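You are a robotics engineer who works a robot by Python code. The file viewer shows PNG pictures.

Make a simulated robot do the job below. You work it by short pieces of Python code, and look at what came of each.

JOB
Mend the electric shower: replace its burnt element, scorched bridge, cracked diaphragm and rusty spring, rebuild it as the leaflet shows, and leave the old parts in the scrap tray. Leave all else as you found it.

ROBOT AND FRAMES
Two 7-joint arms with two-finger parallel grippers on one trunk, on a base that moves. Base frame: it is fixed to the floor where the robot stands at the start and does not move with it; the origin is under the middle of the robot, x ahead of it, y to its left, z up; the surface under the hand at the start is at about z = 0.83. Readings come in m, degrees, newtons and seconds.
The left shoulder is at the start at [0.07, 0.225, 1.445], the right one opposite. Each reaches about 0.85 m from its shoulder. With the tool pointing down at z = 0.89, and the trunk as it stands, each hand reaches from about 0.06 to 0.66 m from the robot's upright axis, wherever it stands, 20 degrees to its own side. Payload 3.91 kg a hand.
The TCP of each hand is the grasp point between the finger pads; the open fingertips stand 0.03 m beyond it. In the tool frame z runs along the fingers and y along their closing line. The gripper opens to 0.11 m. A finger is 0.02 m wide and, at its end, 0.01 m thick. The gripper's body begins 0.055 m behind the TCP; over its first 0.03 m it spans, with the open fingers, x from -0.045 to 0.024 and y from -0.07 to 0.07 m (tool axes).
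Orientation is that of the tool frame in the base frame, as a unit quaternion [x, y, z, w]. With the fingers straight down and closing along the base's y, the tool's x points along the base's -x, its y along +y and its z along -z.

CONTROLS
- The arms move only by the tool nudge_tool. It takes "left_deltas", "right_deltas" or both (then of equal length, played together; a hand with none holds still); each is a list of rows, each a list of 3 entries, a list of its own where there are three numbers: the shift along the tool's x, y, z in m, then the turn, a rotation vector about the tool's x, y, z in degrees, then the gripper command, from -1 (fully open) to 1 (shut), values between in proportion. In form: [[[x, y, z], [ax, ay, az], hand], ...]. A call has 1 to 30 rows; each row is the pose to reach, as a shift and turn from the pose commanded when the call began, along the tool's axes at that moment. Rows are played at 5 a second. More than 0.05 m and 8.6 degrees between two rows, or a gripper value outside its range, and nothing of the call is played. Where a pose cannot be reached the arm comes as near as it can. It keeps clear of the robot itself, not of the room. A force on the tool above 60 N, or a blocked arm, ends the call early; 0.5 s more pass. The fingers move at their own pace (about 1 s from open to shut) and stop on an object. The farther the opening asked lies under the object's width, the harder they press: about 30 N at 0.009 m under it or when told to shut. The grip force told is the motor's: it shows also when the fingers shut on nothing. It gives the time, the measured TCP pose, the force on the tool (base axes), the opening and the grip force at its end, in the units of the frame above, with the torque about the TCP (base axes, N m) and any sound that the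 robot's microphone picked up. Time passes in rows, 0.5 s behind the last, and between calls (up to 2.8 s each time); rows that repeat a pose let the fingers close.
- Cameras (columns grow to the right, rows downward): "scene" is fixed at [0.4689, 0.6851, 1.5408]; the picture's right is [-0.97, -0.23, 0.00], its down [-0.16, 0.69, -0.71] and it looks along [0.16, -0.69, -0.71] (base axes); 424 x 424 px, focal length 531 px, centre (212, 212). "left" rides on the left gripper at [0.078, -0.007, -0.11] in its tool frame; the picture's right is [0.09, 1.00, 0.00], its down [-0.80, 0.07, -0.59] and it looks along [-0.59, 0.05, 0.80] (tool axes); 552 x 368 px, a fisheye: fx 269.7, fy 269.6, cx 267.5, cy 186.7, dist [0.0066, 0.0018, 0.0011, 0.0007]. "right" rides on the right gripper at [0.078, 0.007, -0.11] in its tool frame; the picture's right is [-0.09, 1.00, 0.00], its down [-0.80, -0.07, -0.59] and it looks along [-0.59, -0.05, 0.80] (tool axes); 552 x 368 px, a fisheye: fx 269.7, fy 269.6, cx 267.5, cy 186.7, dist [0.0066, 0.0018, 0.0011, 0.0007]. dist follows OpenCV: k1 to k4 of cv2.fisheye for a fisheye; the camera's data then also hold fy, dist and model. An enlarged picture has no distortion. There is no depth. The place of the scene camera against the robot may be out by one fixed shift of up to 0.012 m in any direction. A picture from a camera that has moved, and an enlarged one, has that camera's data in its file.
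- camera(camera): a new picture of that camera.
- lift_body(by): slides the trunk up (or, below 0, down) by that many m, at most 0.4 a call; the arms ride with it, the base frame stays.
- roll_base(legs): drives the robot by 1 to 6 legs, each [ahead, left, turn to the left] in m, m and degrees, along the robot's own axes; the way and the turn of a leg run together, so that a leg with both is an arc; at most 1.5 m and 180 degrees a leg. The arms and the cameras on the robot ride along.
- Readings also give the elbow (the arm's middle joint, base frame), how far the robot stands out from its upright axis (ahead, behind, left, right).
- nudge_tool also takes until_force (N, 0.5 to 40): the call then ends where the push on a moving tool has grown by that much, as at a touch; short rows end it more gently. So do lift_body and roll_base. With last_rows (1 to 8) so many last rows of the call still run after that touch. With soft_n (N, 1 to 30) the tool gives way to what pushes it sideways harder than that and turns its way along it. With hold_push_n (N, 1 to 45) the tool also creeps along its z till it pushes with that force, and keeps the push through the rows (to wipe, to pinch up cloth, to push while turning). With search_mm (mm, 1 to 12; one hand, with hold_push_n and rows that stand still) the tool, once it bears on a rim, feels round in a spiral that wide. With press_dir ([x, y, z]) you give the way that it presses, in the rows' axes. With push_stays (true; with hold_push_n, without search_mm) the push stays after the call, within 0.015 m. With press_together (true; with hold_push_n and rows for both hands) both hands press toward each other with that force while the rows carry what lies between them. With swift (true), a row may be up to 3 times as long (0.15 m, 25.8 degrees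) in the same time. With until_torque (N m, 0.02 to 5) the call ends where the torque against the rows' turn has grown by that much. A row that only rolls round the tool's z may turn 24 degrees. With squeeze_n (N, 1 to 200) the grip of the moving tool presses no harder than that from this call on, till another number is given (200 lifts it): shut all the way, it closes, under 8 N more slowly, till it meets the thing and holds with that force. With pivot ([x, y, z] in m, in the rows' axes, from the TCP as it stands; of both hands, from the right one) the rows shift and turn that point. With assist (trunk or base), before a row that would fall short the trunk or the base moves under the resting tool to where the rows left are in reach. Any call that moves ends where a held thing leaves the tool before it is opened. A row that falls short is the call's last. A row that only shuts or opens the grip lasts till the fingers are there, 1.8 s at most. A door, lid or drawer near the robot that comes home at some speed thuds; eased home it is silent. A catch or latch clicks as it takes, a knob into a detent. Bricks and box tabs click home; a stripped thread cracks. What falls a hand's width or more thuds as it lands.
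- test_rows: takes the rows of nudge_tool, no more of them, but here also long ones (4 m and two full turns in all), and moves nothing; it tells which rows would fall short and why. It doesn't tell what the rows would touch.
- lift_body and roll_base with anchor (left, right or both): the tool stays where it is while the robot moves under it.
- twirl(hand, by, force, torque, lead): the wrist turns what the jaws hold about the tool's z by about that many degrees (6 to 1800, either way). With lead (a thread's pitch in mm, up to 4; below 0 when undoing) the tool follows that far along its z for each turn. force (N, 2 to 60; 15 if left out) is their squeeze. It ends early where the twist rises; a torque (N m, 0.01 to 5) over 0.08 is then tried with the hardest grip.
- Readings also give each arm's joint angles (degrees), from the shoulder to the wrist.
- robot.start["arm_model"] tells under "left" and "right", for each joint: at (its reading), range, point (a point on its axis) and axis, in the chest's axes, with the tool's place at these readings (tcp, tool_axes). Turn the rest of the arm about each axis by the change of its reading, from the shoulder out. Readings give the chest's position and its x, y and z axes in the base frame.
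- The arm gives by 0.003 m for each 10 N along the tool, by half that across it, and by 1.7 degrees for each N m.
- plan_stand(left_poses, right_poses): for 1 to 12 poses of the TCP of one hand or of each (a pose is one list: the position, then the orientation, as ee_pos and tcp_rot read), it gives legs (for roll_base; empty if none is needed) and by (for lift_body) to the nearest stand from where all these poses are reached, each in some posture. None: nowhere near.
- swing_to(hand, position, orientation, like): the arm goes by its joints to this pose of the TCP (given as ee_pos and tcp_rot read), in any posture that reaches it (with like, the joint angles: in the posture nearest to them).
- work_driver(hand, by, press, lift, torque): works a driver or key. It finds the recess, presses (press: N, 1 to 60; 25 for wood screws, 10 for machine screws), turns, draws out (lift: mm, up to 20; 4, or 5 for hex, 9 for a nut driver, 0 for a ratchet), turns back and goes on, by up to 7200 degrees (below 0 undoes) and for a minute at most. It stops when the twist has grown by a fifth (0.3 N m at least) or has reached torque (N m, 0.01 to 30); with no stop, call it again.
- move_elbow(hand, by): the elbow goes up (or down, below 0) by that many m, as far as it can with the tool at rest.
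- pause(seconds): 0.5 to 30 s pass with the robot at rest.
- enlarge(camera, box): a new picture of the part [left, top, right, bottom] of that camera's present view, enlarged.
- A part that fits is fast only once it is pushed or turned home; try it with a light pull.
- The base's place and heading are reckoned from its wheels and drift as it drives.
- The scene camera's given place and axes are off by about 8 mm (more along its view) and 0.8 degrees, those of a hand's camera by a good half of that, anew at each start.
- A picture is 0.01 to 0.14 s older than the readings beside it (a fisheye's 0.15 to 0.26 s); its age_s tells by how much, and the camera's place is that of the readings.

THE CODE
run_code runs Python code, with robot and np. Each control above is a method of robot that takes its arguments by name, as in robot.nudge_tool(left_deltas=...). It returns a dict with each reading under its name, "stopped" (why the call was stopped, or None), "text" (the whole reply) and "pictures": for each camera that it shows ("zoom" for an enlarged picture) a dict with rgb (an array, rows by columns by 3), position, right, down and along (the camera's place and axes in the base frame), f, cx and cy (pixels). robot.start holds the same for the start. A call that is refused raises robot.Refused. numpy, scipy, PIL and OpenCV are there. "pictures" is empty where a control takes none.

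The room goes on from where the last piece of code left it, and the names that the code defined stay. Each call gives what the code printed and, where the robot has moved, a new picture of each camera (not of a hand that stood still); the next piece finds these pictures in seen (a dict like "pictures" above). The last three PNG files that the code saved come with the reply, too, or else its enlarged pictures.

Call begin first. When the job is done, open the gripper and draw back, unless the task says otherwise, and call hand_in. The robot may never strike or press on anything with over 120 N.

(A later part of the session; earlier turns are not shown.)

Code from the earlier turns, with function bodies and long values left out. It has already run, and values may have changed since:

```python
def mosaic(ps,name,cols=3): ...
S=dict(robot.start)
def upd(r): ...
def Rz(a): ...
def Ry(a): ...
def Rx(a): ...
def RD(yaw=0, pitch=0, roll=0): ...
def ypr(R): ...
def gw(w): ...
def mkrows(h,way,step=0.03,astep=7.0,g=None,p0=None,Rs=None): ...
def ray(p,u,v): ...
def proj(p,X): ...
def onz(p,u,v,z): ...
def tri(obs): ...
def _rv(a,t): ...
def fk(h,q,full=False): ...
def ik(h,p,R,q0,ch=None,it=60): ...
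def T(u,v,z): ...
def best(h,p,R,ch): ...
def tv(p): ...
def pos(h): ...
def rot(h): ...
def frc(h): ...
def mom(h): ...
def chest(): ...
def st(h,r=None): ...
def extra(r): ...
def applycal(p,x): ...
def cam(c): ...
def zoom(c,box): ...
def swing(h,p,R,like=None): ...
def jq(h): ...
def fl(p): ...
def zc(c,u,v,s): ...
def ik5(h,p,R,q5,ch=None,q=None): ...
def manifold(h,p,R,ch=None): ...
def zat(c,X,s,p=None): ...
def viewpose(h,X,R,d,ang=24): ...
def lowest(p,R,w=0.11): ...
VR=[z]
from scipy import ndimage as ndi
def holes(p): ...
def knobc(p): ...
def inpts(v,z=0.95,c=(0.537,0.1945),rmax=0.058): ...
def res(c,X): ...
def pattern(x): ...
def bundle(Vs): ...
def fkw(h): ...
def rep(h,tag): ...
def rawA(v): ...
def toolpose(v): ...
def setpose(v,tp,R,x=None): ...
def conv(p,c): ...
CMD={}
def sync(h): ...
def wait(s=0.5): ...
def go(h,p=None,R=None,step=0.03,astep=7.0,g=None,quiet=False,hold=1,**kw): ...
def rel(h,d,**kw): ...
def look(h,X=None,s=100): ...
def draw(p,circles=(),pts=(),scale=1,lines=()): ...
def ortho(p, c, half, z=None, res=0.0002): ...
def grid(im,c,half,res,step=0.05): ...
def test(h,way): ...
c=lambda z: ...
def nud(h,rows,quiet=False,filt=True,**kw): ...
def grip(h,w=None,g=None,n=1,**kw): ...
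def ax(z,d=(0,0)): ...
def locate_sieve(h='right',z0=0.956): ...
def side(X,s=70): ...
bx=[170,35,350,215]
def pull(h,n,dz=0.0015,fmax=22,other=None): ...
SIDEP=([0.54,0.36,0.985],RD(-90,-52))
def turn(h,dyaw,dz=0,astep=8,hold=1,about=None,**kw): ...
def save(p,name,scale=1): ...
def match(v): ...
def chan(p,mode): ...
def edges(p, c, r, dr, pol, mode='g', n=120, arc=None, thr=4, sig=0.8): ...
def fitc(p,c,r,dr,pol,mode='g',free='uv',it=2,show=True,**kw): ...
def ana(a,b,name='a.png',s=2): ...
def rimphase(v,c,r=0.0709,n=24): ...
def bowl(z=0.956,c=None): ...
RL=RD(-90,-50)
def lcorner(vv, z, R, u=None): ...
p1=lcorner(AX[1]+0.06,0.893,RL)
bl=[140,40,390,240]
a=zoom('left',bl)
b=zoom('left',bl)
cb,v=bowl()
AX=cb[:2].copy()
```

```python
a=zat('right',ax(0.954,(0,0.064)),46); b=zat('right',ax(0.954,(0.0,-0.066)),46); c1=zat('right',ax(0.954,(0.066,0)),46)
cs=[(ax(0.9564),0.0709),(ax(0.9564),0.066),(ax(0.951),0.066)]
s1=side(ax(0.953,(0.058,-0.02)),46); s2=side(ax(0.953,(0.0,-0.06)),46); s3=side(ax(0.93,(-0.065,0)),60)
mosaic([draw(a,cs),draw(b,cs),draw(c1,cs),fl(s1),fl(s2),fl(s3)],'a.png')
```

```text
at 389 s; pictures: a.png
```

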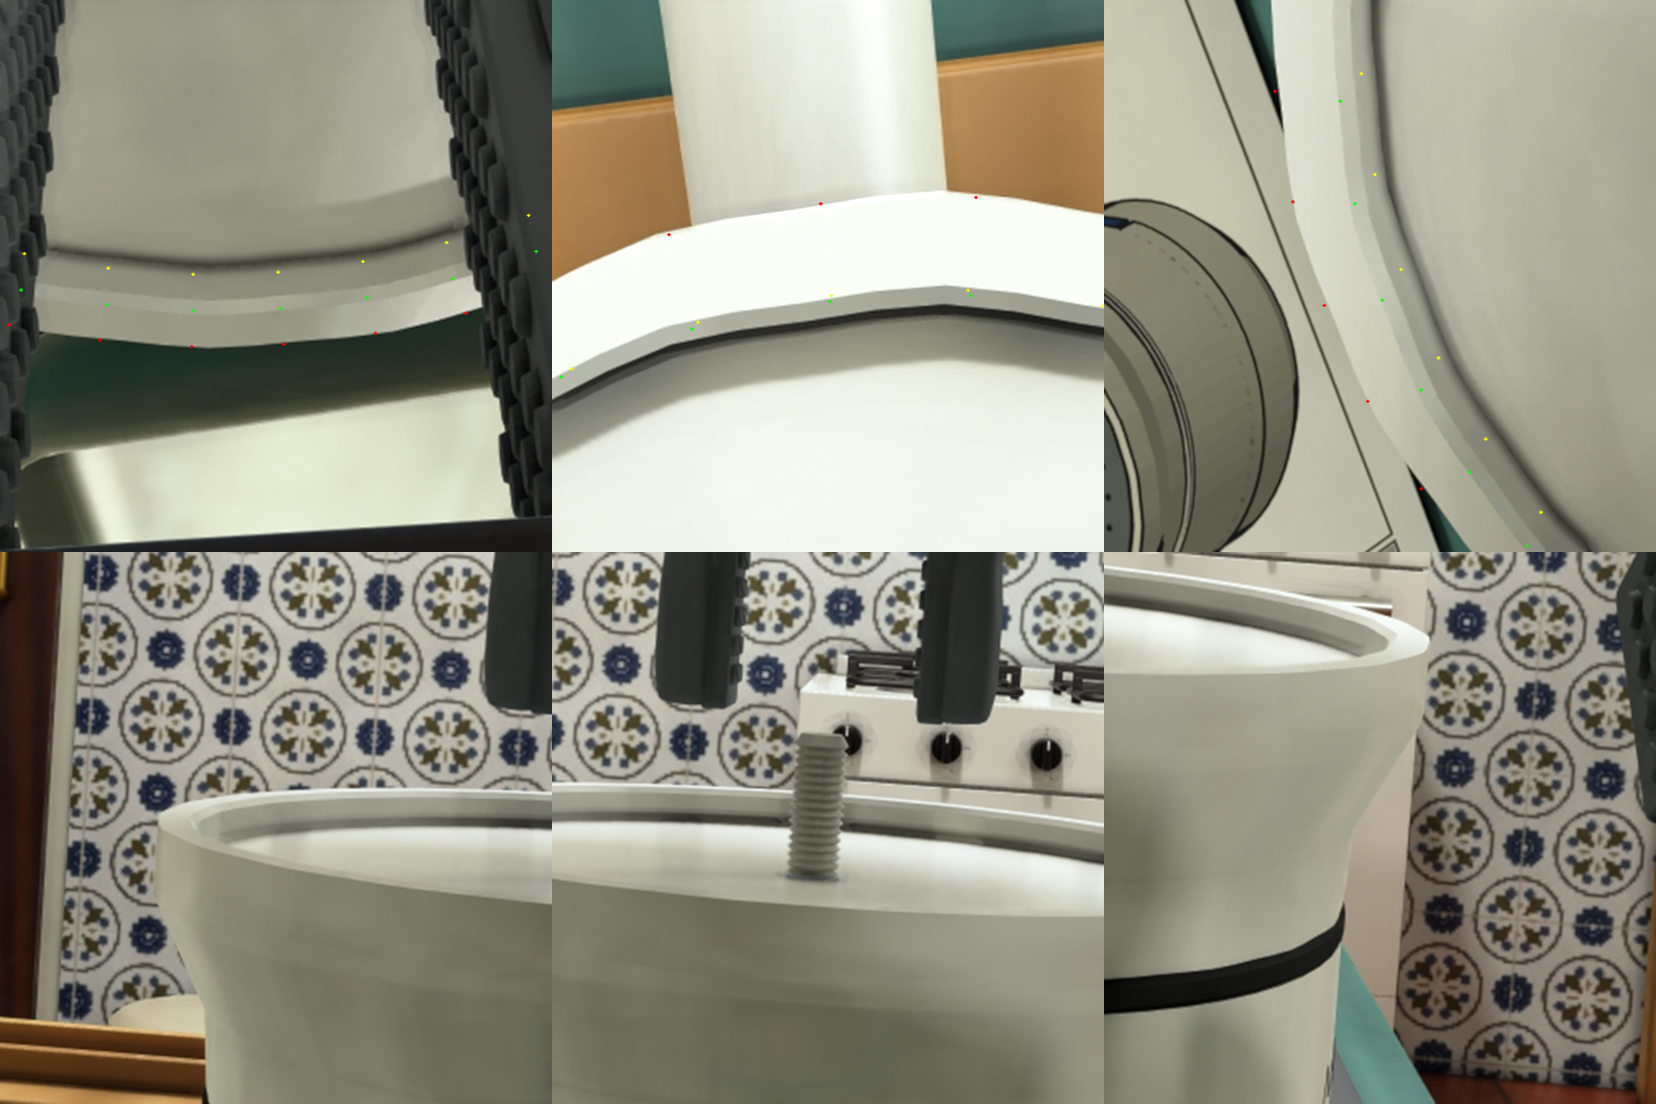

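```python
def bowl_grip(yaw,zr=0.956,gap=0.0257,sq=200):
    R=RD(yaw); e=R[:,1]  # rim finger on the +y side
    off=e*0.0336
    go('right',ax(zr+0.045)+off,R,hold=2,g=gw(0.09),squeeze_n=sq)
    cb,v=bowl(zr); d=cb[:3]-v['P']
    rel('right',d+off+[0,0,gap+0.004],step=0.006,hold=3)
    cb,v=bowl(zr,cb[:2]); d=cb[:3]-v['P']
    rel('right',d+off+[0,0,gap],step=0.003,hold=3)
    grip('right',g=1,n=3); wait(0.5); st('right')
    return bowl(zr,cb[:2])
cb,v=bowl_grip(91)
mosaic([v,fl(side(ax(0.955,(-0.03,0)),100))],'a.png',2)
```

```text
right p [0.5068 0.1947 1.0021] ypr [91.05 -0.09 -0.07] F [0.1 0.  0. ] M [ 0.01 -0.01 -0.02] w 0.0898 gf 0.0 t 390.6 
  circle [0.5399 0.1945 0.956  0.0709] rel [ 33.37   0.08 -46.58] n 99 / 107 rms 0.19
  phase (24, np.float64(-5.99), np.float64(0.069))
right p [0.5068 0.1944 0.9864] ypr [91.05 -0.09 -0.07] F [0.6 0.8 0. ] M [-0.04  0.02  0.02] w 0.0898 gf 0.1 t 391.9 
  circle [0.5402 0.1945 0.9559 0.0709] rel [ 33.87   0.3  -29.31] n 90 / 98 rms 0.20
  phase (24, np.float64(-6.07), np.float64(0.064))
right p [0.5074 0.1929 0.9815] ypr [91.05 -0.09 -0.07] F [-0.4  0.9  0.8] M [ 0.01  0.   -0.01] w 0.0898 gf 0.1 t 393.0 
right p [0.5078 0.193  0.9814] ypr [91.05  0.    0.  ] F [ 1.1  0.7 -0.4] M [ 0.03 -0.11  0.01] w 0.0726 gf 30.1 t 394.4 
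right p [0.5078 0.193  0.9814] ypr [91.05  0.    0.  ] F [ 1.8  0.1 -0.3] M [ 0.01 -0.06  0.07] w 0.0726 gf 29.9 t 394.9 
  circle [0.5409 0.194  0.9557 0.0709] rel [ 33.72   0.79 -25.42] n 79 / 88 rms 0.18
  phase (24, np.float64(-6.21), np.float64(0.067))
at 395 s; pictures: scene, right, a.png
```

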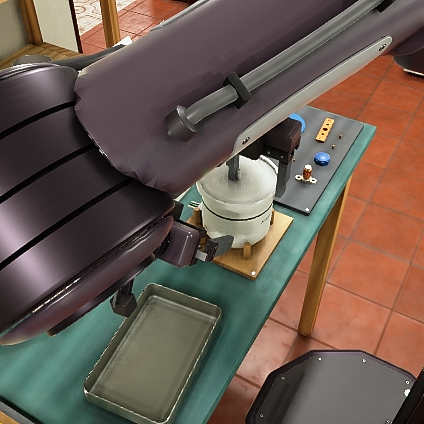

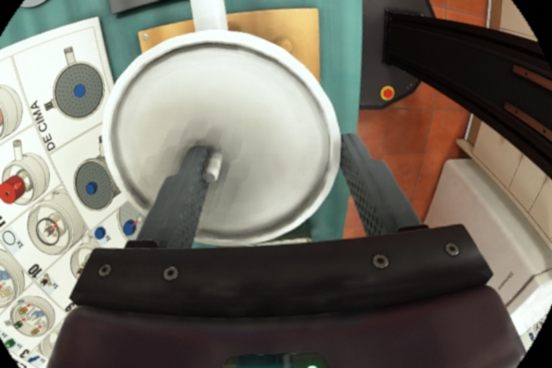

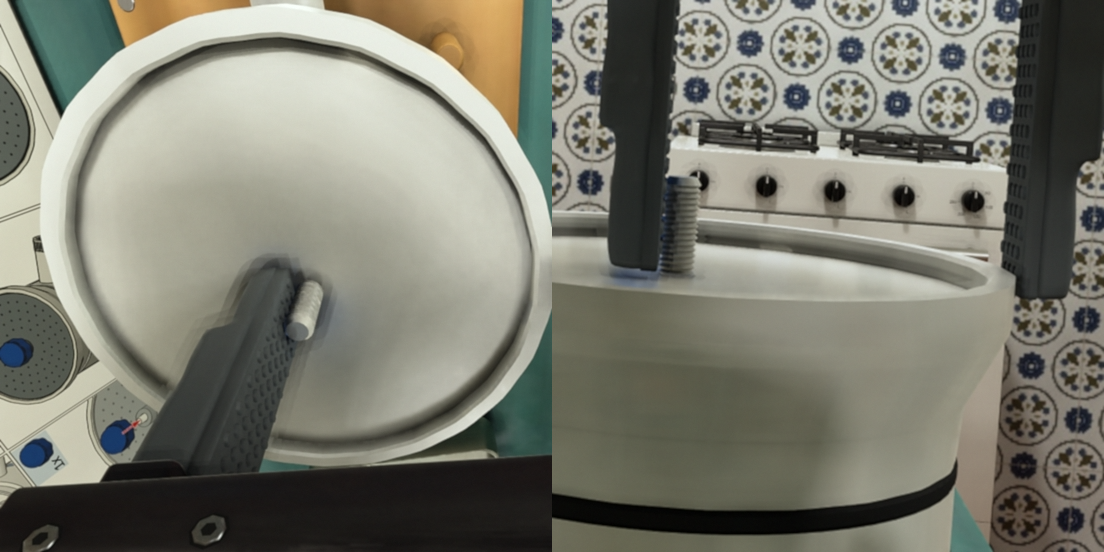

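```python
def axis_cmd(h,cb,v): return CMD[h][0][:2]+(cb[:2]-v['P'][:2])
def mz(h,piv): 
    r_=pos(h)[:2]-piv; f=frc(h); return mom(h)[2]+r_[0]*f[1]-r_[1]*f[0]
piv=axis_cmd('right',cb,v); a=zoom('left',bx)
for i in range(6):
    r=turn('right',2.0,astep=1.0,hold=2,about=piv); cb,v=bowl(); print('  Mz about axis %.2f'%mz('right',piv))
    if abs(mz('right',piv))>0.8 or r['stopped']: break
b=zoom('left',bx); ana(a,b,s=1.6)
```

```text
right p [0.5076 0.1925 0.9814] ypr [91.87 -0.09 -0.07] F [2.  0.7 0.4] M [ 0.04 -0.01 -0.44] w 0.0726 gf 30.0 t 395.8 
  circle [0.5405 0.1938 0.9563 0.0709] rel [ 33.8    1.32 -25.35] n 74 / 86 rms 0.19
  phase (24, np.float64(-5.39), np.float64(0.067))
  Mz about axis -0.46
right p [0.5063 0.1917 0.9828] ypr [93.82 -0.05  0.25] F [ 1.4  2.6 -0.2] M [ 0.04  0.24 -0.52] w 0.0726 gf 29.7 t 396.8 
  circle [0.5402 0.1941 0.9568 0.0709] rel [ 33.57   2.4  -25.47] n 78 / 93 rms 0.19
  phase (24, np.float64(-4.84), np.float64(0.057))
  Mz about axis -0.60
right p [0.5066 0.1907 0.982 ] ypr [95.93  0.12  0.4 ] F [ 0.2  1.5 -0.7] M [ 0.08  0.3  -0.58] w 0.0725 gf 29.5 t 397.7 
  circle [0.5399 0.1943 0.9566 0.0709] rel [ 33.44   3.47 -25.65] n 78 / 91 rms 0.19
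  phase (24, np.float64(-4.54), np.float64(0.071))
  Mz about axis -0.63
right p [0.5056 0.1899 0.9818] ypr [98.13  0.    0.  ] F [ 0.7  0.7 -1.4] M [ 0.08  0.3  -0.44] w 0.0724 gf 28.7 t 398.6 
  circle [0.5391 0.1944 0.9564 0.0709] rel [ 33.35   4.87 -25.44] n 69 / 83 rms 0.20
  phase (24, np.float64(-4.92), np.float64(0.062))
  Mz about axis -0.46
right p [0.5053 0.1874 0.982 ] ypr [100.41  -0.24   0.09] F [-0.5 -0.8  0.2] M [ 0.03  0.2  -0.46] w 0.0721 gf 28.1 t 399.5 
  circle [0.5396 0.194  0.956  0.0709] rel [ 32.93   6.3  -25.6 ] n 68 / 81 rms 0.17
  phase (24, np.float64(-4.52), np.float64(0.061))
  Mz about axis -0.44
right p [0.5054 0.1871 0.9821] ypr [101.38  -0.24   0.09] F [ 0.   2.8 -0.6] M [ 0.12  0.25 -0.63] w 0.0718 gf 27.7 t 400.4 
  circle [0.5397 0.1938 0.9563 0.0709] rel [ 32.89   6.51 -25.57] n 64 / 79 rms 0.17
  phase (24, np.float64(-4.28), np.float64(0.063))
  Mz about axis -0.73
at 400 s; pictures: scene, right, a.png
```

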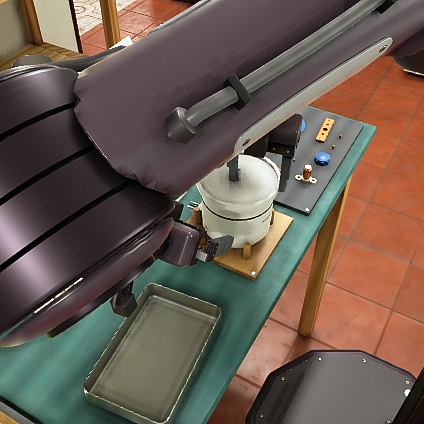

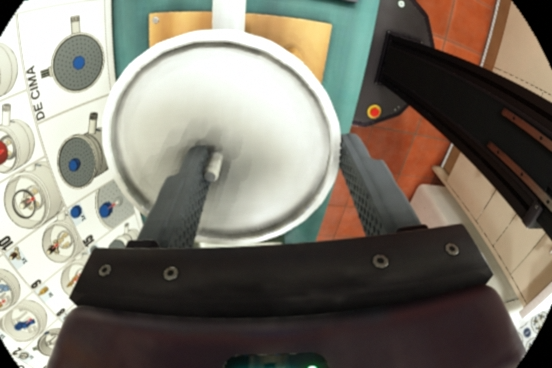

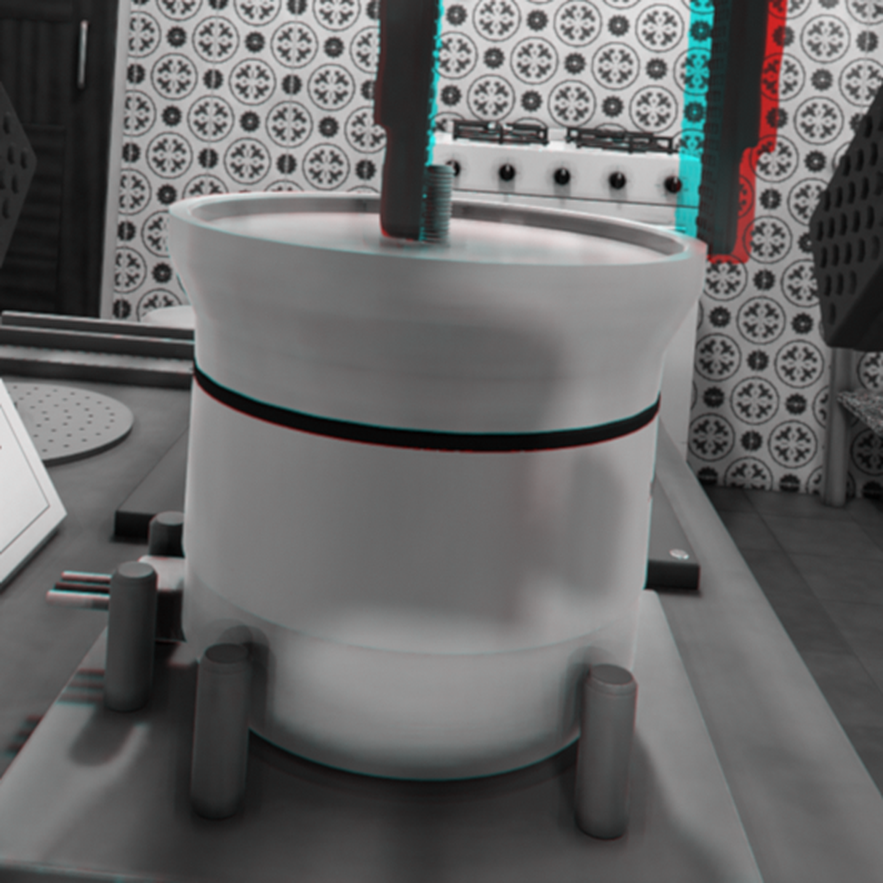

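```python
turn('right',-2.0,astep=1.0,hold=2,about=piv)
grip('right',w=0.09,n=3); rel('right',[0,0,0.05],step=0.015)
go('right',[0.54,0.03,1.03],RD(90),g=-1)
RV=RD(90,-45)
test('right',[([0.54,0.03,0.93],RV)])
go('right',[0.54,0.03,0.96],RV); go('right',[0.54,0.03,0.925],RV,hold=3); jq('right')
a=zat('right',ax(0.895,(0,-0.03)),180); b=zat('right',ax(0.872,(0,-0.06)),50); c1=zat('right',ax(0.917,(-0.02,-0.058)),46)
mosaic([fl(a),fl(b),fl(c1)],'a.png')
```

```text
right p [0.5052 0.1876 0.9821] ypr [101.06   0.01   0.16] F [ 1.1  0.4 -0.5] M [0.17 0.06 0.19] w 0.0718 gf 27.7 t 401.3 
right p [0.5059 0.1874 0.9829] ypr [100.73   0.09   0.24] F [-0.   0.1  0.5] M [-0.01  0.01  0.  ] w 0.09 gf 0.1 t 402.5 
right p [0.5059 0.1882 1.0341] ypr [100.73  -0.08   0.08] F [-0.4 -0.7 -0.6] M [-0.   -0.02  0.  ] w 0.09 gf 0.1 t 403.7 
right p [0.5393 0.0312 1.0308] ypr [90.31  0.    0.  ] F [ 0.4  0.4 -0.4] M [-0.02 -0.01  0.03] w 0.1101 gf 0.0 t 405.5 
every row is in reach
right p [0.5404 0.0284 0.9615] ypr [ 89.82 -44.85  -0.01] F [0.8 0.4 0.5] M [ 0.02  0.02 -0.02] w 0.1101 gf 0.0 t 407.3 
right p [0.5403 0.0287 0.9258] ypr [ 89.94 -44.96  -0.31] F [-1.2 -0.3  0.4] M [-0.01 -0.05  0.01] w 0.1101 gf 0.1 t 409.0 
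right q [59.1, 57.6, -118.5, 96.0, -12.3, 17.7, 31.2] elbow [ 0.4123 -0.2812  1.35  ]
at 409 s; pictures: scene, right, a.png
```

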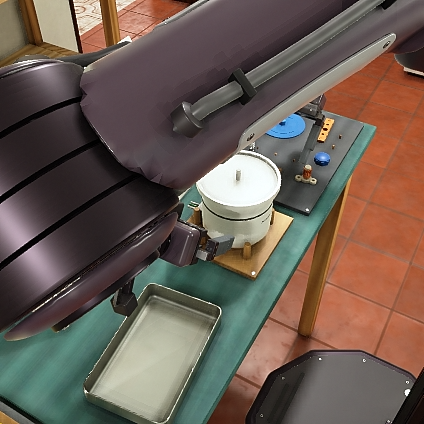

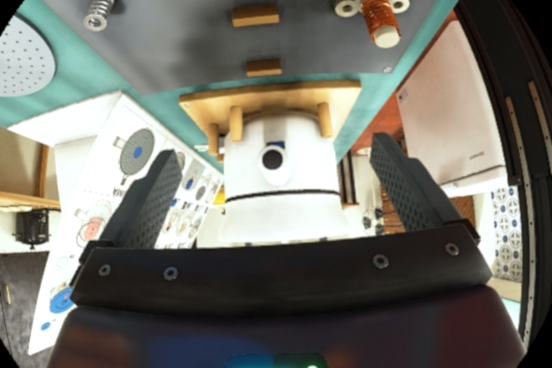

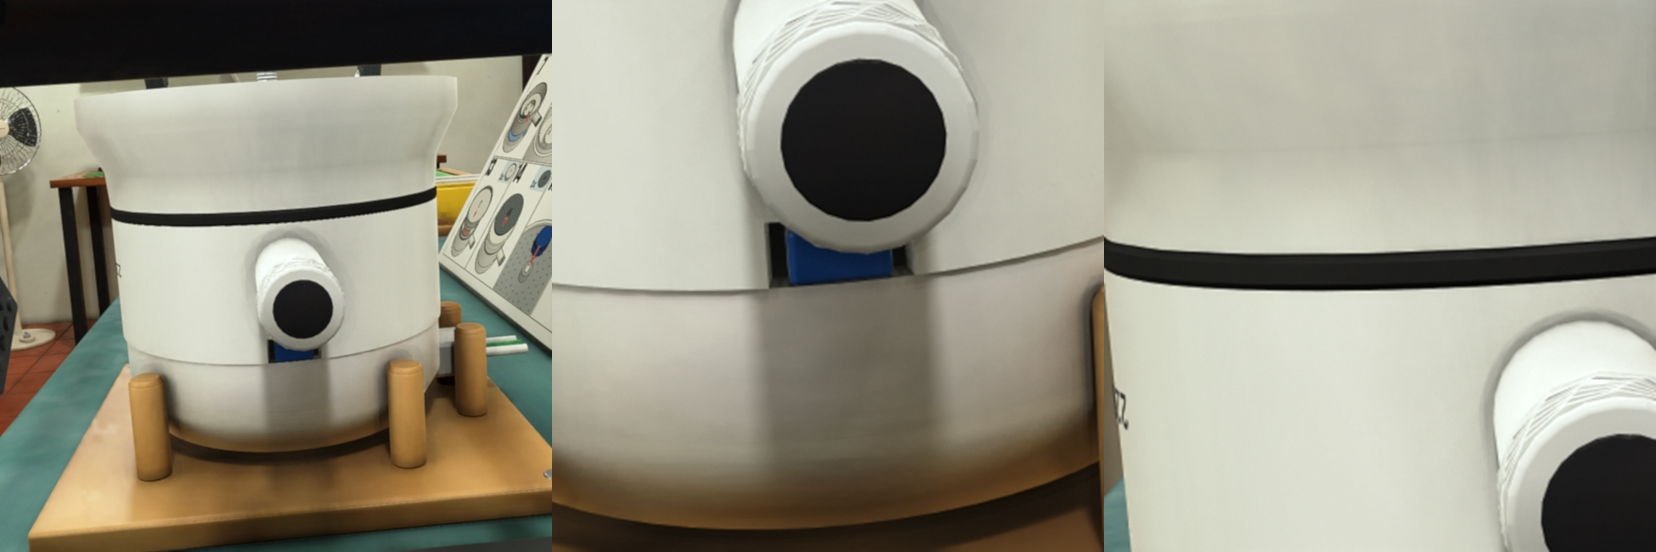

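```python
a=zat('right',ax(0.895,(0,-0.03)),180)
def pipe_pts(zc_,r,L,u0):
    an=np.linspace(0,2*np.pi,25); return np.stack([u0+r*np.cos(an),np.full(25,L),zc_+r*np.sin(an)],1)
# dark bore centre in this view, pipe tip in an earlier top view
g=a['rgb'].astype(float).mean(2); lab,n=ndi.label(g<55); k=lab[552-309,552-303]; yy,xx=np.nonzero(lab==k); print(xx.mean(),yy.mean(),np.sqrt(len(xx)/np.pi))
o,dd=ray(a,xx.mean(),yy.mean())
for vv in (0.075,0.085,0.095): print(o+dd*(vv-o[1])/dd[1], 'bore r',np.sqrt(len(xx)/np.pi)/a['f']*((o+dd*(vv-o[1])/dd[1]-o)@a['along']))
t=setpose(VR[1],*toolpose(VR[1])); t2=setpose(VR[5],*toolpose(VR[5]))
save(np.hstack([grid(ortho(t,[0.54,0.12,0.893],0.06),[0.54,0.12],0.06,0.0002,0.01),grid(ortho(t2,[0.54,0.12,0.893],0.06),[0.54,0.12],0.06,0.0002,0.01)]),'a.png')
```

```text
248.53466465712134 241.9679728711379 29.065347717372667
[0.543  0.075  0.9025] bore r 0.006766805969550302
[0.5434 0.085  0.9   ] bore r 0.007162295745725628
[0.5437 0.095  0.8974] bore r 0.007557785521900952
at 409 s; pictures: a.png
```

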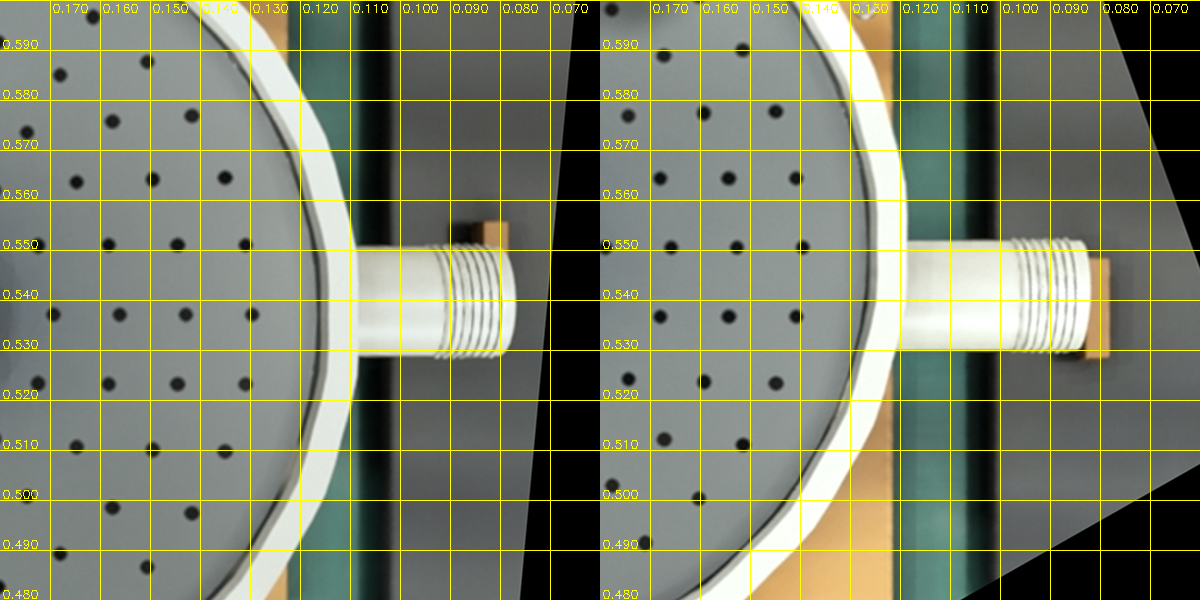

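```python
RP=RD(90,-55)
go('right',[0.542,0.03,0.94],RP,g=gw(0.008))
go('left',[0.53,0.33,1.04],RD(-120,0),g=gw(0.024)); jq('left')
test('left',[([0.54,0.25,1.03],RD(-179)),([0.54,0.127,1.02],RD(-179)),([0.54,0.127,0.98],RD(-179))])
go('left',[0.54,0.27,1.03],RD(-179)); go('left',[0.54,0.127,1.015],RD(-179),step=0.02,hold=3); jq('left')
def bowlh(h,z=0.956,c=None,s=230,show=True):
    c=AX if c is None else c
    v=zat(h,[c[0],c[1],z-0.003],s); cb=fitc(v,[c[0],c[1],z],0.0709,0.003,-1,'white',free='uvz',show=show); return cb,v
cb,v=bowlh('left'); print(rimphase(v,cb[:3])); save(draw(v,[(cb[:3],cb[3])]),'a.png')
```

```text
right p [0.5444 0.0289 0.9415] ypr [ 90.33 -55.     0.  ] F [ 0.5 -0.2  0.3] M [0.02 0.02 0.04] w 0.0078 gf 0.2 t 410.3 
left p [0.5303 0.3296 1.0416] ypr [-120.1    -0.11   -0.04] F [-0.2  0.3 -0.1] M [ 0.04  0.03 -0.01] w 0.0238 gf 0.1 t 413.3 
left q [86.9, 40.5, -118.3, 122.2, -64.8, -17.7, 48.6] elbow [0.5148 0.59   1.4239]
every row is in reach
left p [0.5408 0.2698 1.0297] ypr [-178.82   -0.01   -0.11] F [-0.1 -0.   0. ] M [ 0.04  0.   -0.01] w 0.0238 gf 0.1 t 416.2 
left p [0.5375 0.1264 1.0139] ypr [-178.82   -0.01   -0.11] F [-0.6  0.6  0.1] M [-0.01  0.04 -0.02] w 0.0238 gf 0.1 t 418.5 
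left q [83.4, -1.8, -116.1, 94.4, -64.8, -8.7, 7.3] elbow [0.5703 0.3814 1.4042]
  circle [0.5385 0.1946 0.9545 0.0709] rel [  0.17  68.26 -59.53] n 103 / 111 rms 0.16
(24, np.float64(-5.61), np.float64(0.088))
at 419 s; pictures: scene, right, left, a.png
```

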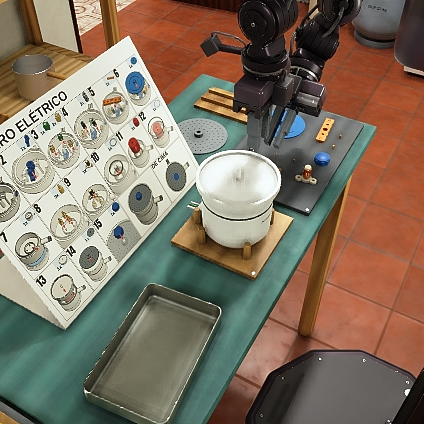

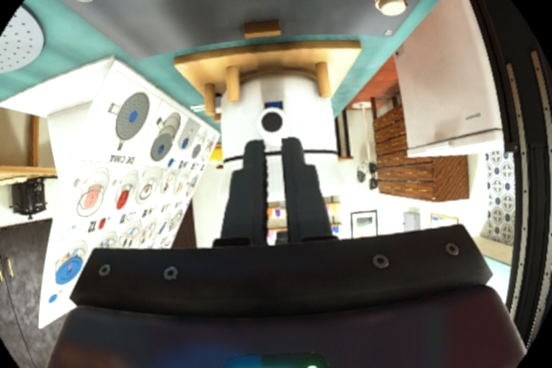

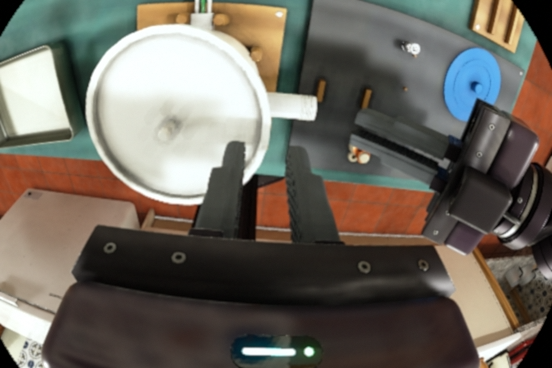

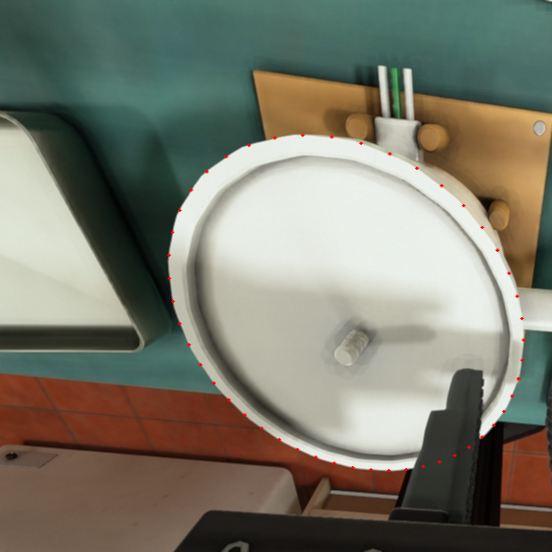

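```python
d=cb[:3]-v['P']; want=np.array([-0.0016,0.0676,-0.0257])
rel('left',d-want+[0,0,0.006],step=0.008,hold=3); cb,v=bowlh('left'); d=cb[:3]-v['P']
rel('left',d-want,step=0.003,hold=3); cb,v=bowlh('left')
grip('left',g=1,n=3,squeeze_n=200); wait(0.5); st('left')
def rcorner(u,vv,z,R): return np.array([u,vv,z])-R@np.array([0.01,0,0.029])
pr=rcorner(0.5425,0.108,0.918,RP); print(pr)
go('right',pr-[0,0.02,0],RP,step=0.01); go('right',pr,RP,step=0.005,hold=2)
mosaic([fl(zat('right',[0.5425,0.11,0.925],110)),zat('left',[0.54,0.12,0.94],110)],'a.png',2)
```

```text
left p [0.5408 0.1268 0.9887] ypr [-178.93   -0.01   -0.11] F [-0.1  0.4 -0.3] M [0.   0.02 0.03] w 0.0238 gf 0.0 t 420.0 
  circle [0.5375 0.1944 0.9567 0.0709] rel [ -3.11  67.69 -31.94] n 99 / 108 rms 0.18
left p [0.5394 0.1289 0.9817] ypr [-178.82   -0.01   -0.11] F [0.5 0.1 0.7] M [-0.02 -0.01  0.02] w 0.0238 gf 0.0 t 421.3 
  circle [0.5393 0.1946 0.9562 0.0709] rel [ -0.65  66.49 -25.39] n 86 / 99 rms 0.16
left p [0.5383 0.1275 0.9822] ypr [-179.17    0.08   -0.24] F [ 1.6 -2.7  0.9] M [-0.01 -0.07 -0.17] w 0.0055 gf 30.2 t 422.5 
left p [0.5383 0.1275 0.9822] ypr [-179.17    0.08   -0.24] F [ 1.3 -3.3  2. ] M [-0.05 -0.03 -0.2 ] w 0.0055 gf 30.1 t 423.0 
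[0.5425 0.09   0.9428]
right p [0.5422 0.068  0.9436] ypr [ 90.33 -55.     0.  ] F [-0.6 -0.3 -0.1] M [-0.01 -0.    0.  ] w 0.0078 gf 0.0 t 424.4 
right p [0.5427 0.0899 0.9435] ypr [ 89.71 -55.04  -0.03] F [-0.8 -0.1  0.1] M [ 0.01 -0.01 -0.02] w 0.0078 gf 0.0 t 426.5
at 427 s; pictures: scene, right, left, a.png
```

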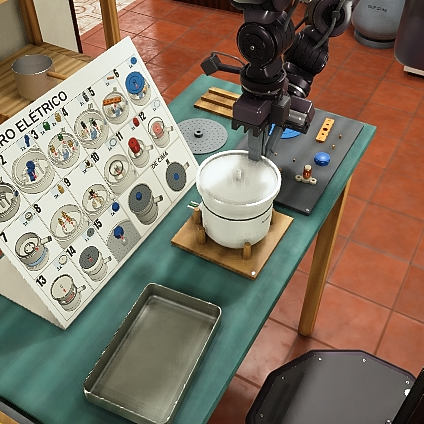

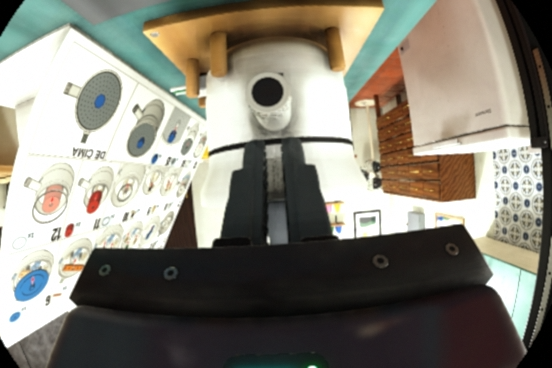

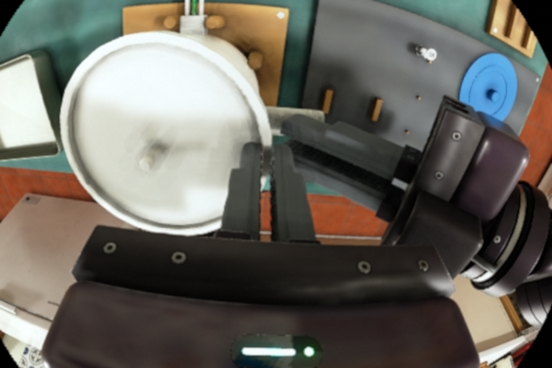

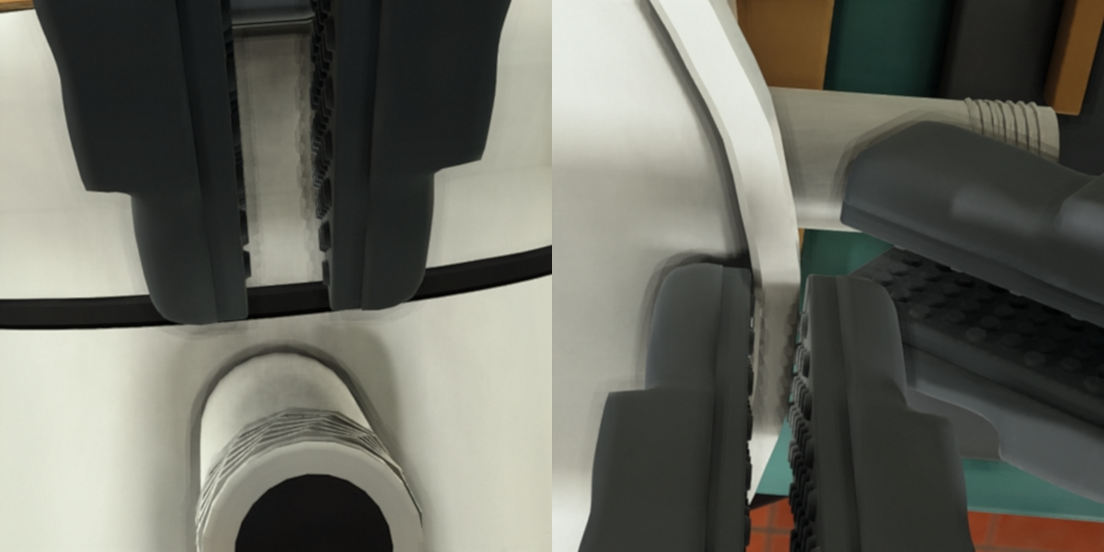

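```python
r=rel('right',[0,0,-0.014],step=0.0012,until_force=3); wait(0.5); st('right'); st('left')
br=[150,40,400,240]; a=zoom('right',br)
def both(dl,dr,hold=2,n=1,**kw):
    rl=mkrows('left',[(CMD['left'][0]+np.array(dl)*(i+1)/n,None) for i in range(n)],1,90,None,*CMD['left']); rr=mkrows('right',[(CMD['right'][0]+np.array(dr)*(i+1)/n,None) for i in range(n)],1,90,None,*CMD['right'])
    r=upd(robot.nudge_tool(left_deltas=rl+[rl[-1]]*hold,right_deltas=rr+[rr[-1]]*hold,**kw)); extra(r)
    CMD['left']=(CMD['left'][0]+dl,CMD['left'][1]); CMD['right']=(CMD['right'][0]+dr,CMD['right'][1])
    if r['stopped']: sync('left'); sync('right')
    print('L',pos('left'),np.round(frc('left'),1),S['left_grip_width'],'| R',pos('right'),np.round(frc('right'),1),S['right_grip_width'])
    return r
fp=0
for i in range(7):
    r=both([0,0,0.0012],[0,0,-0.0012],hold=1); f=frc('left')[2]
    if r['stopped'] or f<-22 or f>fp+3: break
    fp=f
b=zoom('right',br); ana(a,b,s=1.6)
```

```text
>> stopped in row 10 (right hand): the force on the tool changed by as much as was asked; the commanded pose now lies on the row's line, as far along as the tool got
right p [0.5439 0.0901 0.9361] ypr [ 89.68 -55.06   0.16] F [-0.4 -0.5  0.2] M [0. 0. 0.] w 0.0078 gf 0.0 t 429.1 STOP stopped in row 10 (right hand): the force on the tool changed by as much as was asked; the commanded pose now lies on the row's line, as far along as the tool got
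right p [0.542  0.0904 0.9356] ypr [ 89.74 -55.14   0.05] F [-0.2 -0.1 -0.5] M [0.04 0.02 0.01] w 0.0078 gf 0.1 t 429.6 
left p [0.5382 0.1278 0.9823] ypr [-179.51   -0.11    0.02] F [-0.7 -1.5 -0.1] M [-0.07 -0.01 -0.11] w 0.0055 gf 29.8 t 429.6 
L [0.5389 0.1286 0.9839] [-0.2  0.9 -4.8] 0.0055 | R [0.5434 0.0908 0.9358] [-0.  -0.3  2. ] 0.0082
L [0.5386 0.1283 0.9838] [ 2.   1.7 -7.3] 0.0055 | R [0.5435 0.0909 0.9355] [-0.7 -0.6  4.4] 0.0083
L [0.5385 0.1283 0.9838] [  2.1   1.5 -13.2] 0.0055 | R [0.5435 0.0905 0.9354] [-1.6 -0.1  7.2] 0.0083
L [0.5393 0.1274 0.9829] [  4.3   1.2 -15.5] 0.0055 | R [0.543  0.0913 0.9347] [-1.5 -0.7 13. ] 0.0083
L [0.5392 0.1272 0.9827] [  1.9   0.2 -17.5] 0.0055 | R [0.5428 0.0911 0.9343] [-2.3 -1.7 14.4] 0.0083
L [0.5393 0.1276 0.9832] [  2.9   1.6 -21.5] 0.0055 | R [0.5428 0.0914 0.9347] [-2.  -2.4 16. ] 0.0083
  >> stopped in row 2 (left hand): the held thing left the tool; the commanded pose is now the measured one
L [0.5394 0.1262 0.9935] [-0.2  0.4 -0.4] 0.0 | R [0.5432 0.0896 0.9317] [-1.2  0.1  3.7] 0.0083
at 434 s; pictures: scene, right, left, a.png
```

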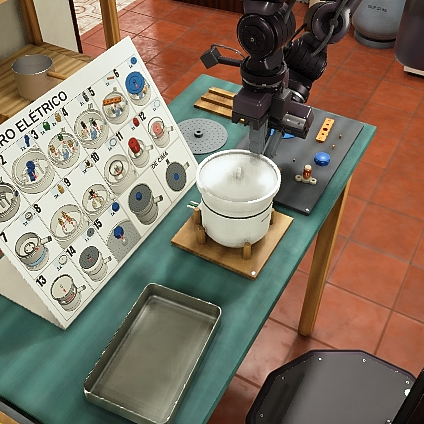

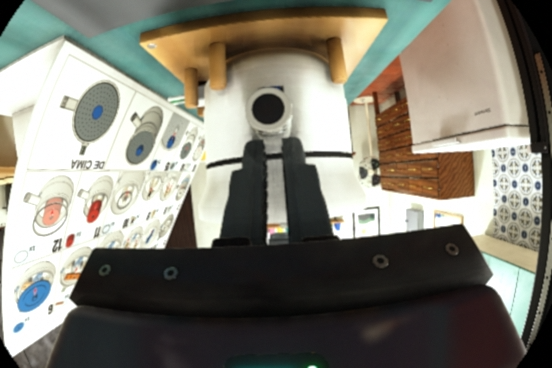

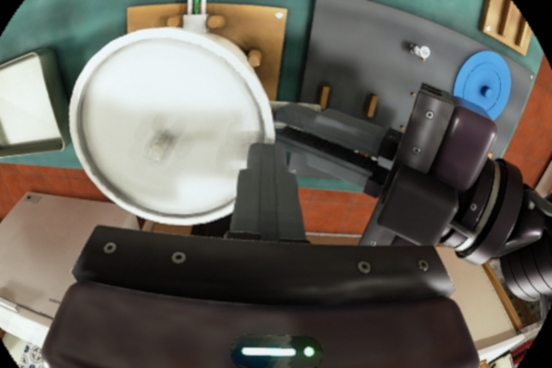

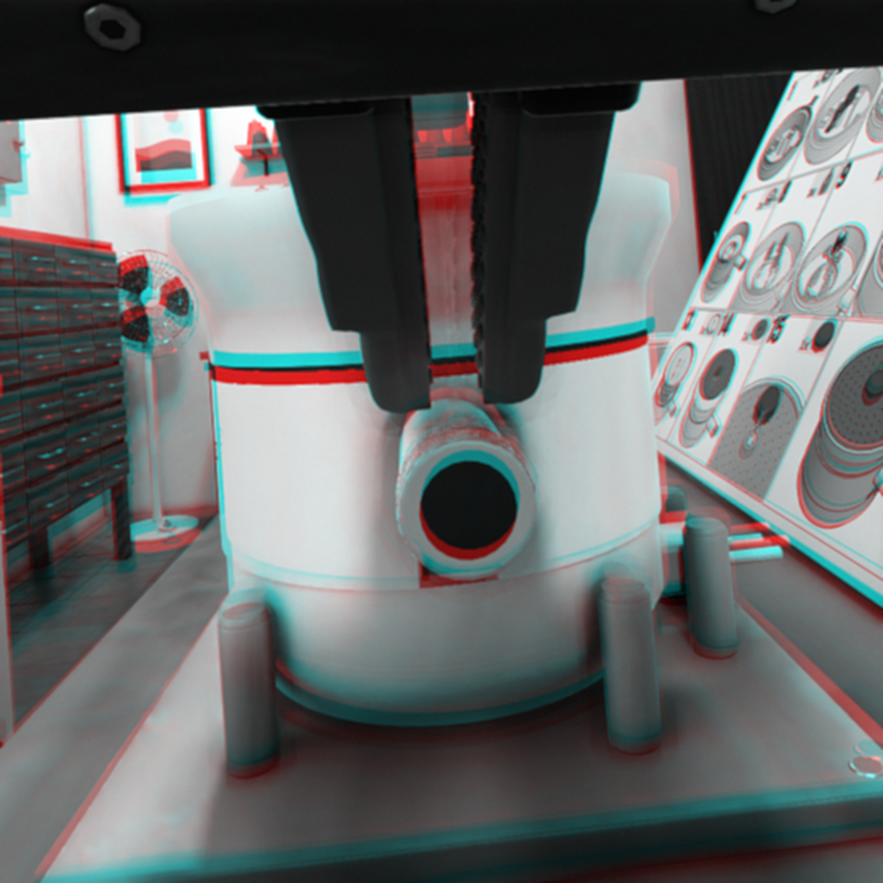

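```python
rel('right',[0,0,0.012],step=0.002); rel('right',[0,-0.04,0.005],step=0.01)
rel('left',[0,0,0.03],step=0.01,g=gw(0.024)); cb,v=bowlh('left'); print(rimphase(v,cb[:3])); AX=cb[:2].copy()
go('left',ax(1.02,(0,0.0676)),RD(-179),step=0.02,hold=3); cb,v=bowlh('left'); AX=cb[:2].copy(); print(rimphase(v,cb[:3]))
RS=RD(90,-55)
go('right',[0.54,0.06,1.01],RS,g=gw(0.025),step=0.015)
ps=rcorner(AX[0],AX[1]+0.0,0.9535,RS)-np.array([0,0.001,0]); print(ps)
go('right',ps+[0,0,0.03],RS,step=0.015,hold=2); jq('right')
mosaic([v,zat('left',ax(0.97),120)],'a.png',2)
```

```text
right p [0.5434 0.0916 0.946 ] ypr [ 89.81 -55.76   0.01] F [ 0.1  0.1 -0.9] M [ 0.03 -0.   -0.01] w 0.0078 gf 0.1 t 435.7 
right p [0.5439 0.0499 0.9515] ypr [ 89.81 -55.76   0.01] F [-0.1  0.5 -1.1] M [ 0.01 -0.04 -0.01] w 0.0078 gf 0.1 t 437.1 
left p [0.5393 0.1256 1.0274] ypr [-179.17   -0.05   -0.34] F [ 0.6 -0.4  0.2] M [-0.02  0.    0.02] w 0.024 gf 0.2 t 438.3 
  circle [0.5392 0.1956 0.9563 0.0709] rel [  0.55  70.3  -70.76] n 102 / 108 rms 0.16
(24, np.float64(-6.31), np.float64(0.087))
left p [0.5401 0.2624 1.0213] ypr [-179.29    0.14    0.21] F [-0.9 -0.7 -0.2] M [-0.01 -0.   -0.01] w 0.024 gf 0.1 t 440.4 
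  circle [0.54   0.1931 0.9555 0.0709] rel [  0.26 -68.71 -65.62] n 100 / 107 rms 0.16
(24, np.float64(-6.38), np.float64(0.087))
right p [0.5411 0.0614 1.0116] ypr [ 90.35 -54.93  -0.58] F [-0.9  0.7 -0.5] M [-0.02 -0.04  0.  ] w 0.0247 gf 0.1 t 442.0 
[0.54   0.1741 0.9783]
right p [0.5396 0.1748 1.0094] ypr [ 89.6  -54.87   0.18] F [-0.2  0.4 -0.2] M [ 0.    0.   -0.02] w 0.0247 gf 0.0 t 444.7 
right q [59.1, 49.5, -111.1, 107.6, -11.2, 8.2, 41.6] elbow [ 0.4469 -0.2577  1.3346]
at 445 s; pictures: scene, right, left, a.png
```

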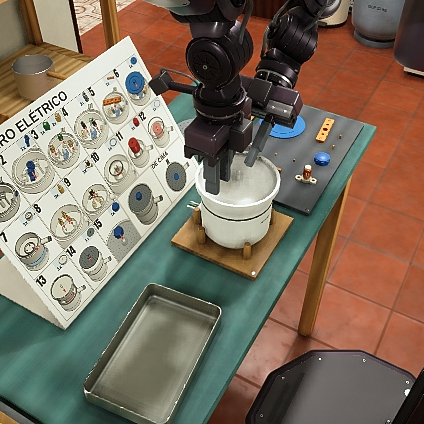

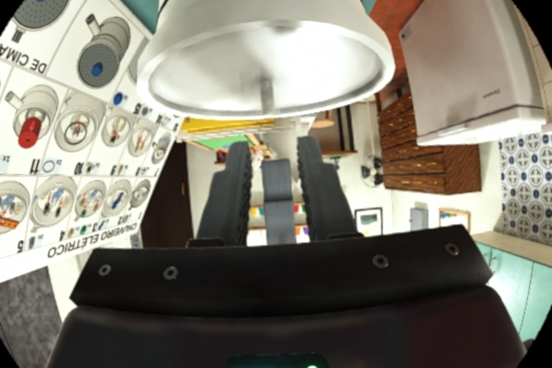

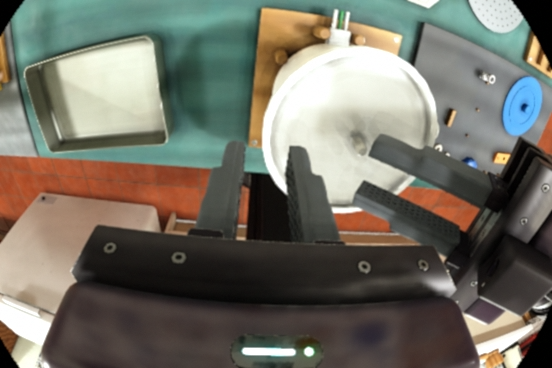

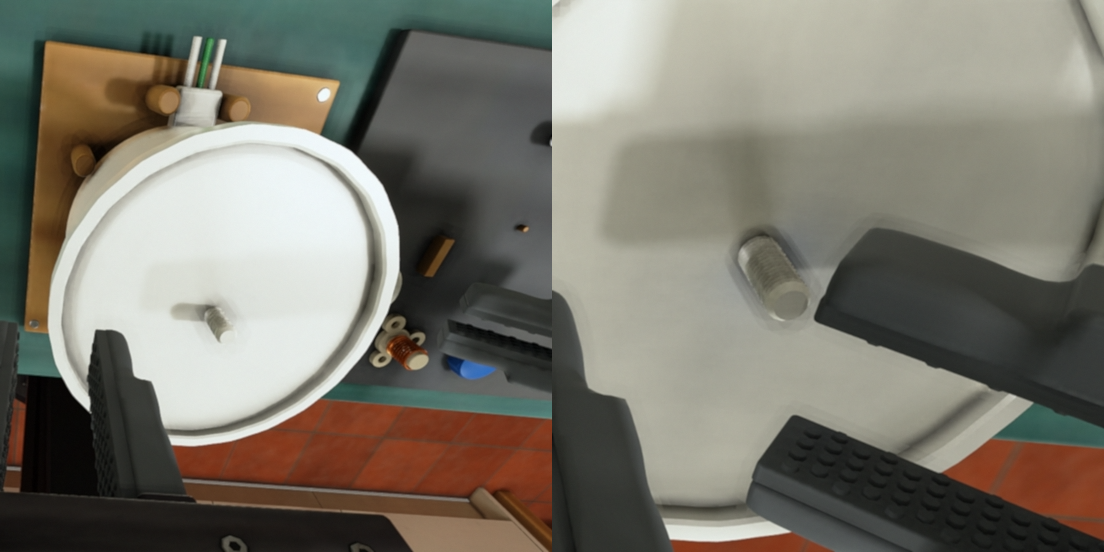

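```python
go('right',ps+[0,0,0.002],RS,step=0.008,hold=2)
cb,v=bowlh('left'); d=cb[:3]-v['P']; want=np.array([0.0014,-0.0676,-0.0257])
rel('left',d-want+[0,0,0.006],step=0.008,hold=3); cb,v=bowlh('left'); d=cb[:3]-v['P']
rel('left',d-want,step=0.003,hold=3); cb,v=bowlh('left')
grip('left',g=1,n=3); grip('right',g=1,n=3,squeeze_n=200); wait(0.5); st('left'); st('right')
cb,v=bowlh('left'); print(rimphase(v,cb[:3])); piv=axis_cmd('left',cb,v)
for i in range(8):
    r=turn('left',1.5,astep=0.75,hold=2,about=piv); cb,v=bowlh('left',show=False); print('  Mz about axis %.2f'%mz('left',piv),rimphase(v,cb[:3]),np.round((cb[:3]-v['P'])*1000,1),'R',np.round(frc('right'),1))
    if abs(mz('left',piv))>1.45 or r['stopped']: break
save(v,'a.png')
```

```text
right p [0.5401 0.1742 0.9813] ypr [ 89.55 -54.74   0.46] F [-0.1  0.4 -0.1] M [-0.02  0.01 -0.02] w 0.0247 gf 0.0 t 446.0 
  circle [0.5385 0.1934 0.9555 0.0709] rel [ -0.43 -68.7  -66.09] n 81 / 87 rms 0.16
left p [0.5381 0.263  0.986 ] ypr [-179.29    0.14    0.21] F [ 0.3 -0.7  0.4] M [0.02 0.01 0.01] w 0.024 gf 0.0 t 447.8 
  circle [0.5403 0.1939 0.9546 0.0709] rel [  2.14 -68.57 -31.17] n 85 / 88 rms 0.16
left p [0.5393 0.2609 0.9815] ypr [-179.29    0.14    0.21] F [ 0.3 -0.6 -0.3] M [ 0.02 -0.02  0.06] w 0.024 gf 0.0 t 449.1 
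  circle [0.5391 0.1928 0.9559 0.0709] rel [  0.67 -68.09 -25.54] n 81 / 87 rms 0.17
left p [0.5397 0.261  0.9817] ypr [-179.29    0.03    0.23] F [-0.7  0.5  2.8] M [-0.04 -0.01  0.  ] w 0.0056 gf 29.6 t 450.7 
right p [0.5396 0.175  0.9815] ypr [ 89.98 -54.82   0.34] F [-0.8 -0.4 -0.5] M [ 0.01 -0.01  0.  ] w 0.0064 gf 29.8 t 452.1 
left p [0.5396 0.2608 0.9817] ypr [-179.29    0.03    0.23] F [ 1.  -0.6  2.5] M [-0.   -0.02  0.02] w 0.0052 gf 30.0 t 452.6 
right p [0.5396 0.175  0.9815] ypr [ 89.98 -54.82   0.34] F [0.4 0.4 0.1] M [-0.01  0.01 -0.03] w 0.0064 gf 30.4 t 452.6 
  circle [0.5388 0.1929 0.9559 0.0709] rel [  0.07 -67.94 -25.71] n 69 / 78 rms 0.15
(24, np.float64(-6.57), np.float64(0.071))
left p [0.539  0.2615 0.983 ] ypr [-178.01    0.36    0.07] F [2.7 1.6 2.2] M [ 0.06 -0.03 -0.04] w 0.0051 gf 30.2 t 453.5 
  Mz about axis -0.22 (24, np.float64(-5.82), np.float64(0.068)) [  0.9 -67.9 -25.7] R [-1.6 -0.9  1.6]
left p [0.5369 0.2605 0.9824] ypr [-176.74    0.48    0.18] F [3.8 2.3 0.5] M [ 0.04 -0.05 -0.21] w 0.0051 gf 29.9 t 454.4 
  Mz about axis -0.47 (24, np.float64(-5.02), np.float64(0.068)) [  2.  -67.9 -25.6] R [-2.4 -2.1  2.3]
left p [0.5353 0.2591 0.9817] ypr [-175.25    0.83    0.26] F [ 7.2 -0.4 -0.8] M [ 0.03 -0.19 -0.32] w 0.0052 gf 29.7 t 455.3 
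  Mz about axis -0.79 (24, np.float64(-5.35), np.float64(0.075)) [  2.5 -67.9 -25.7] R [-4.  -1.8  3.7]
left p [0.5348 0.259  0.9817] ypr [-173.64    0.61    0.41] F [8.5 0.6 0.6] M [-0.01 -0.34 -0.31] w 0.0057 gf 30.0 t 456.2 
  Mz about axis -0.87 (24, np.float64(-5.02), np.float64(0.077)) [  3.  -67.8 -25.5] R [-3.9 -2.7  3.5]
left p [0.5332 0.2603 0.9824] ypr [-172.02    0.6     0.42] F [ 9.1 -0.   0.7] M [ 0.01 -0.29 -0.29] w 0.0058 gf 30.8 t 457.1 
  Mz about axis -0.90 (24, np.float64(-3.59), np.float64(0.079)) [  4.6 -67.8 -25.4] R [-3.5 -3.2  2. ]
left p [0.5316 0.2601 0.9813] ypr [-170.54    1.05    0.28] F [8.9 1.7 2. ] M [ 0.03 -0.24 -0.29] w 0.0057 gf 30.1 t 458.2 
  Mz about axis -0.89 (24, np.float64(-2.09), np.float64(0.072)) [  6.7 -67.6 -25.4] R [-4.4 -2.   2.7]
left p [0.5289 0.2596 0.9814] ypr [-169.5    0.7    0.2] F [8.8 0.  0.7] M [-0.03 -0.29 -0.31] w 0.0057 gf 29.6 t 459.1 
  Mz about axis -0.90 (24, np.float64(-0.84), np.float64(0.087)) [  8.2 -67.4 -25.5] R [-4.2 -1.2  2.3]
left p [0.5285 0.2595 0.9825] ypr [-167.78    0.81    0.32] F [ 9.7  0.7 -0.1] M [ 0.04 -0.18 -0.28] w 0.0057 gf 29.7 t 460.1 
  Mz about axis -0.93 (24, np.float64(0.8), np.float64(0.088)) [ 10.4 -67.2 -25.1] R [-2.9 -3.1  1.9]
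at 460 s; pictures: scene, right, left, a.png
```

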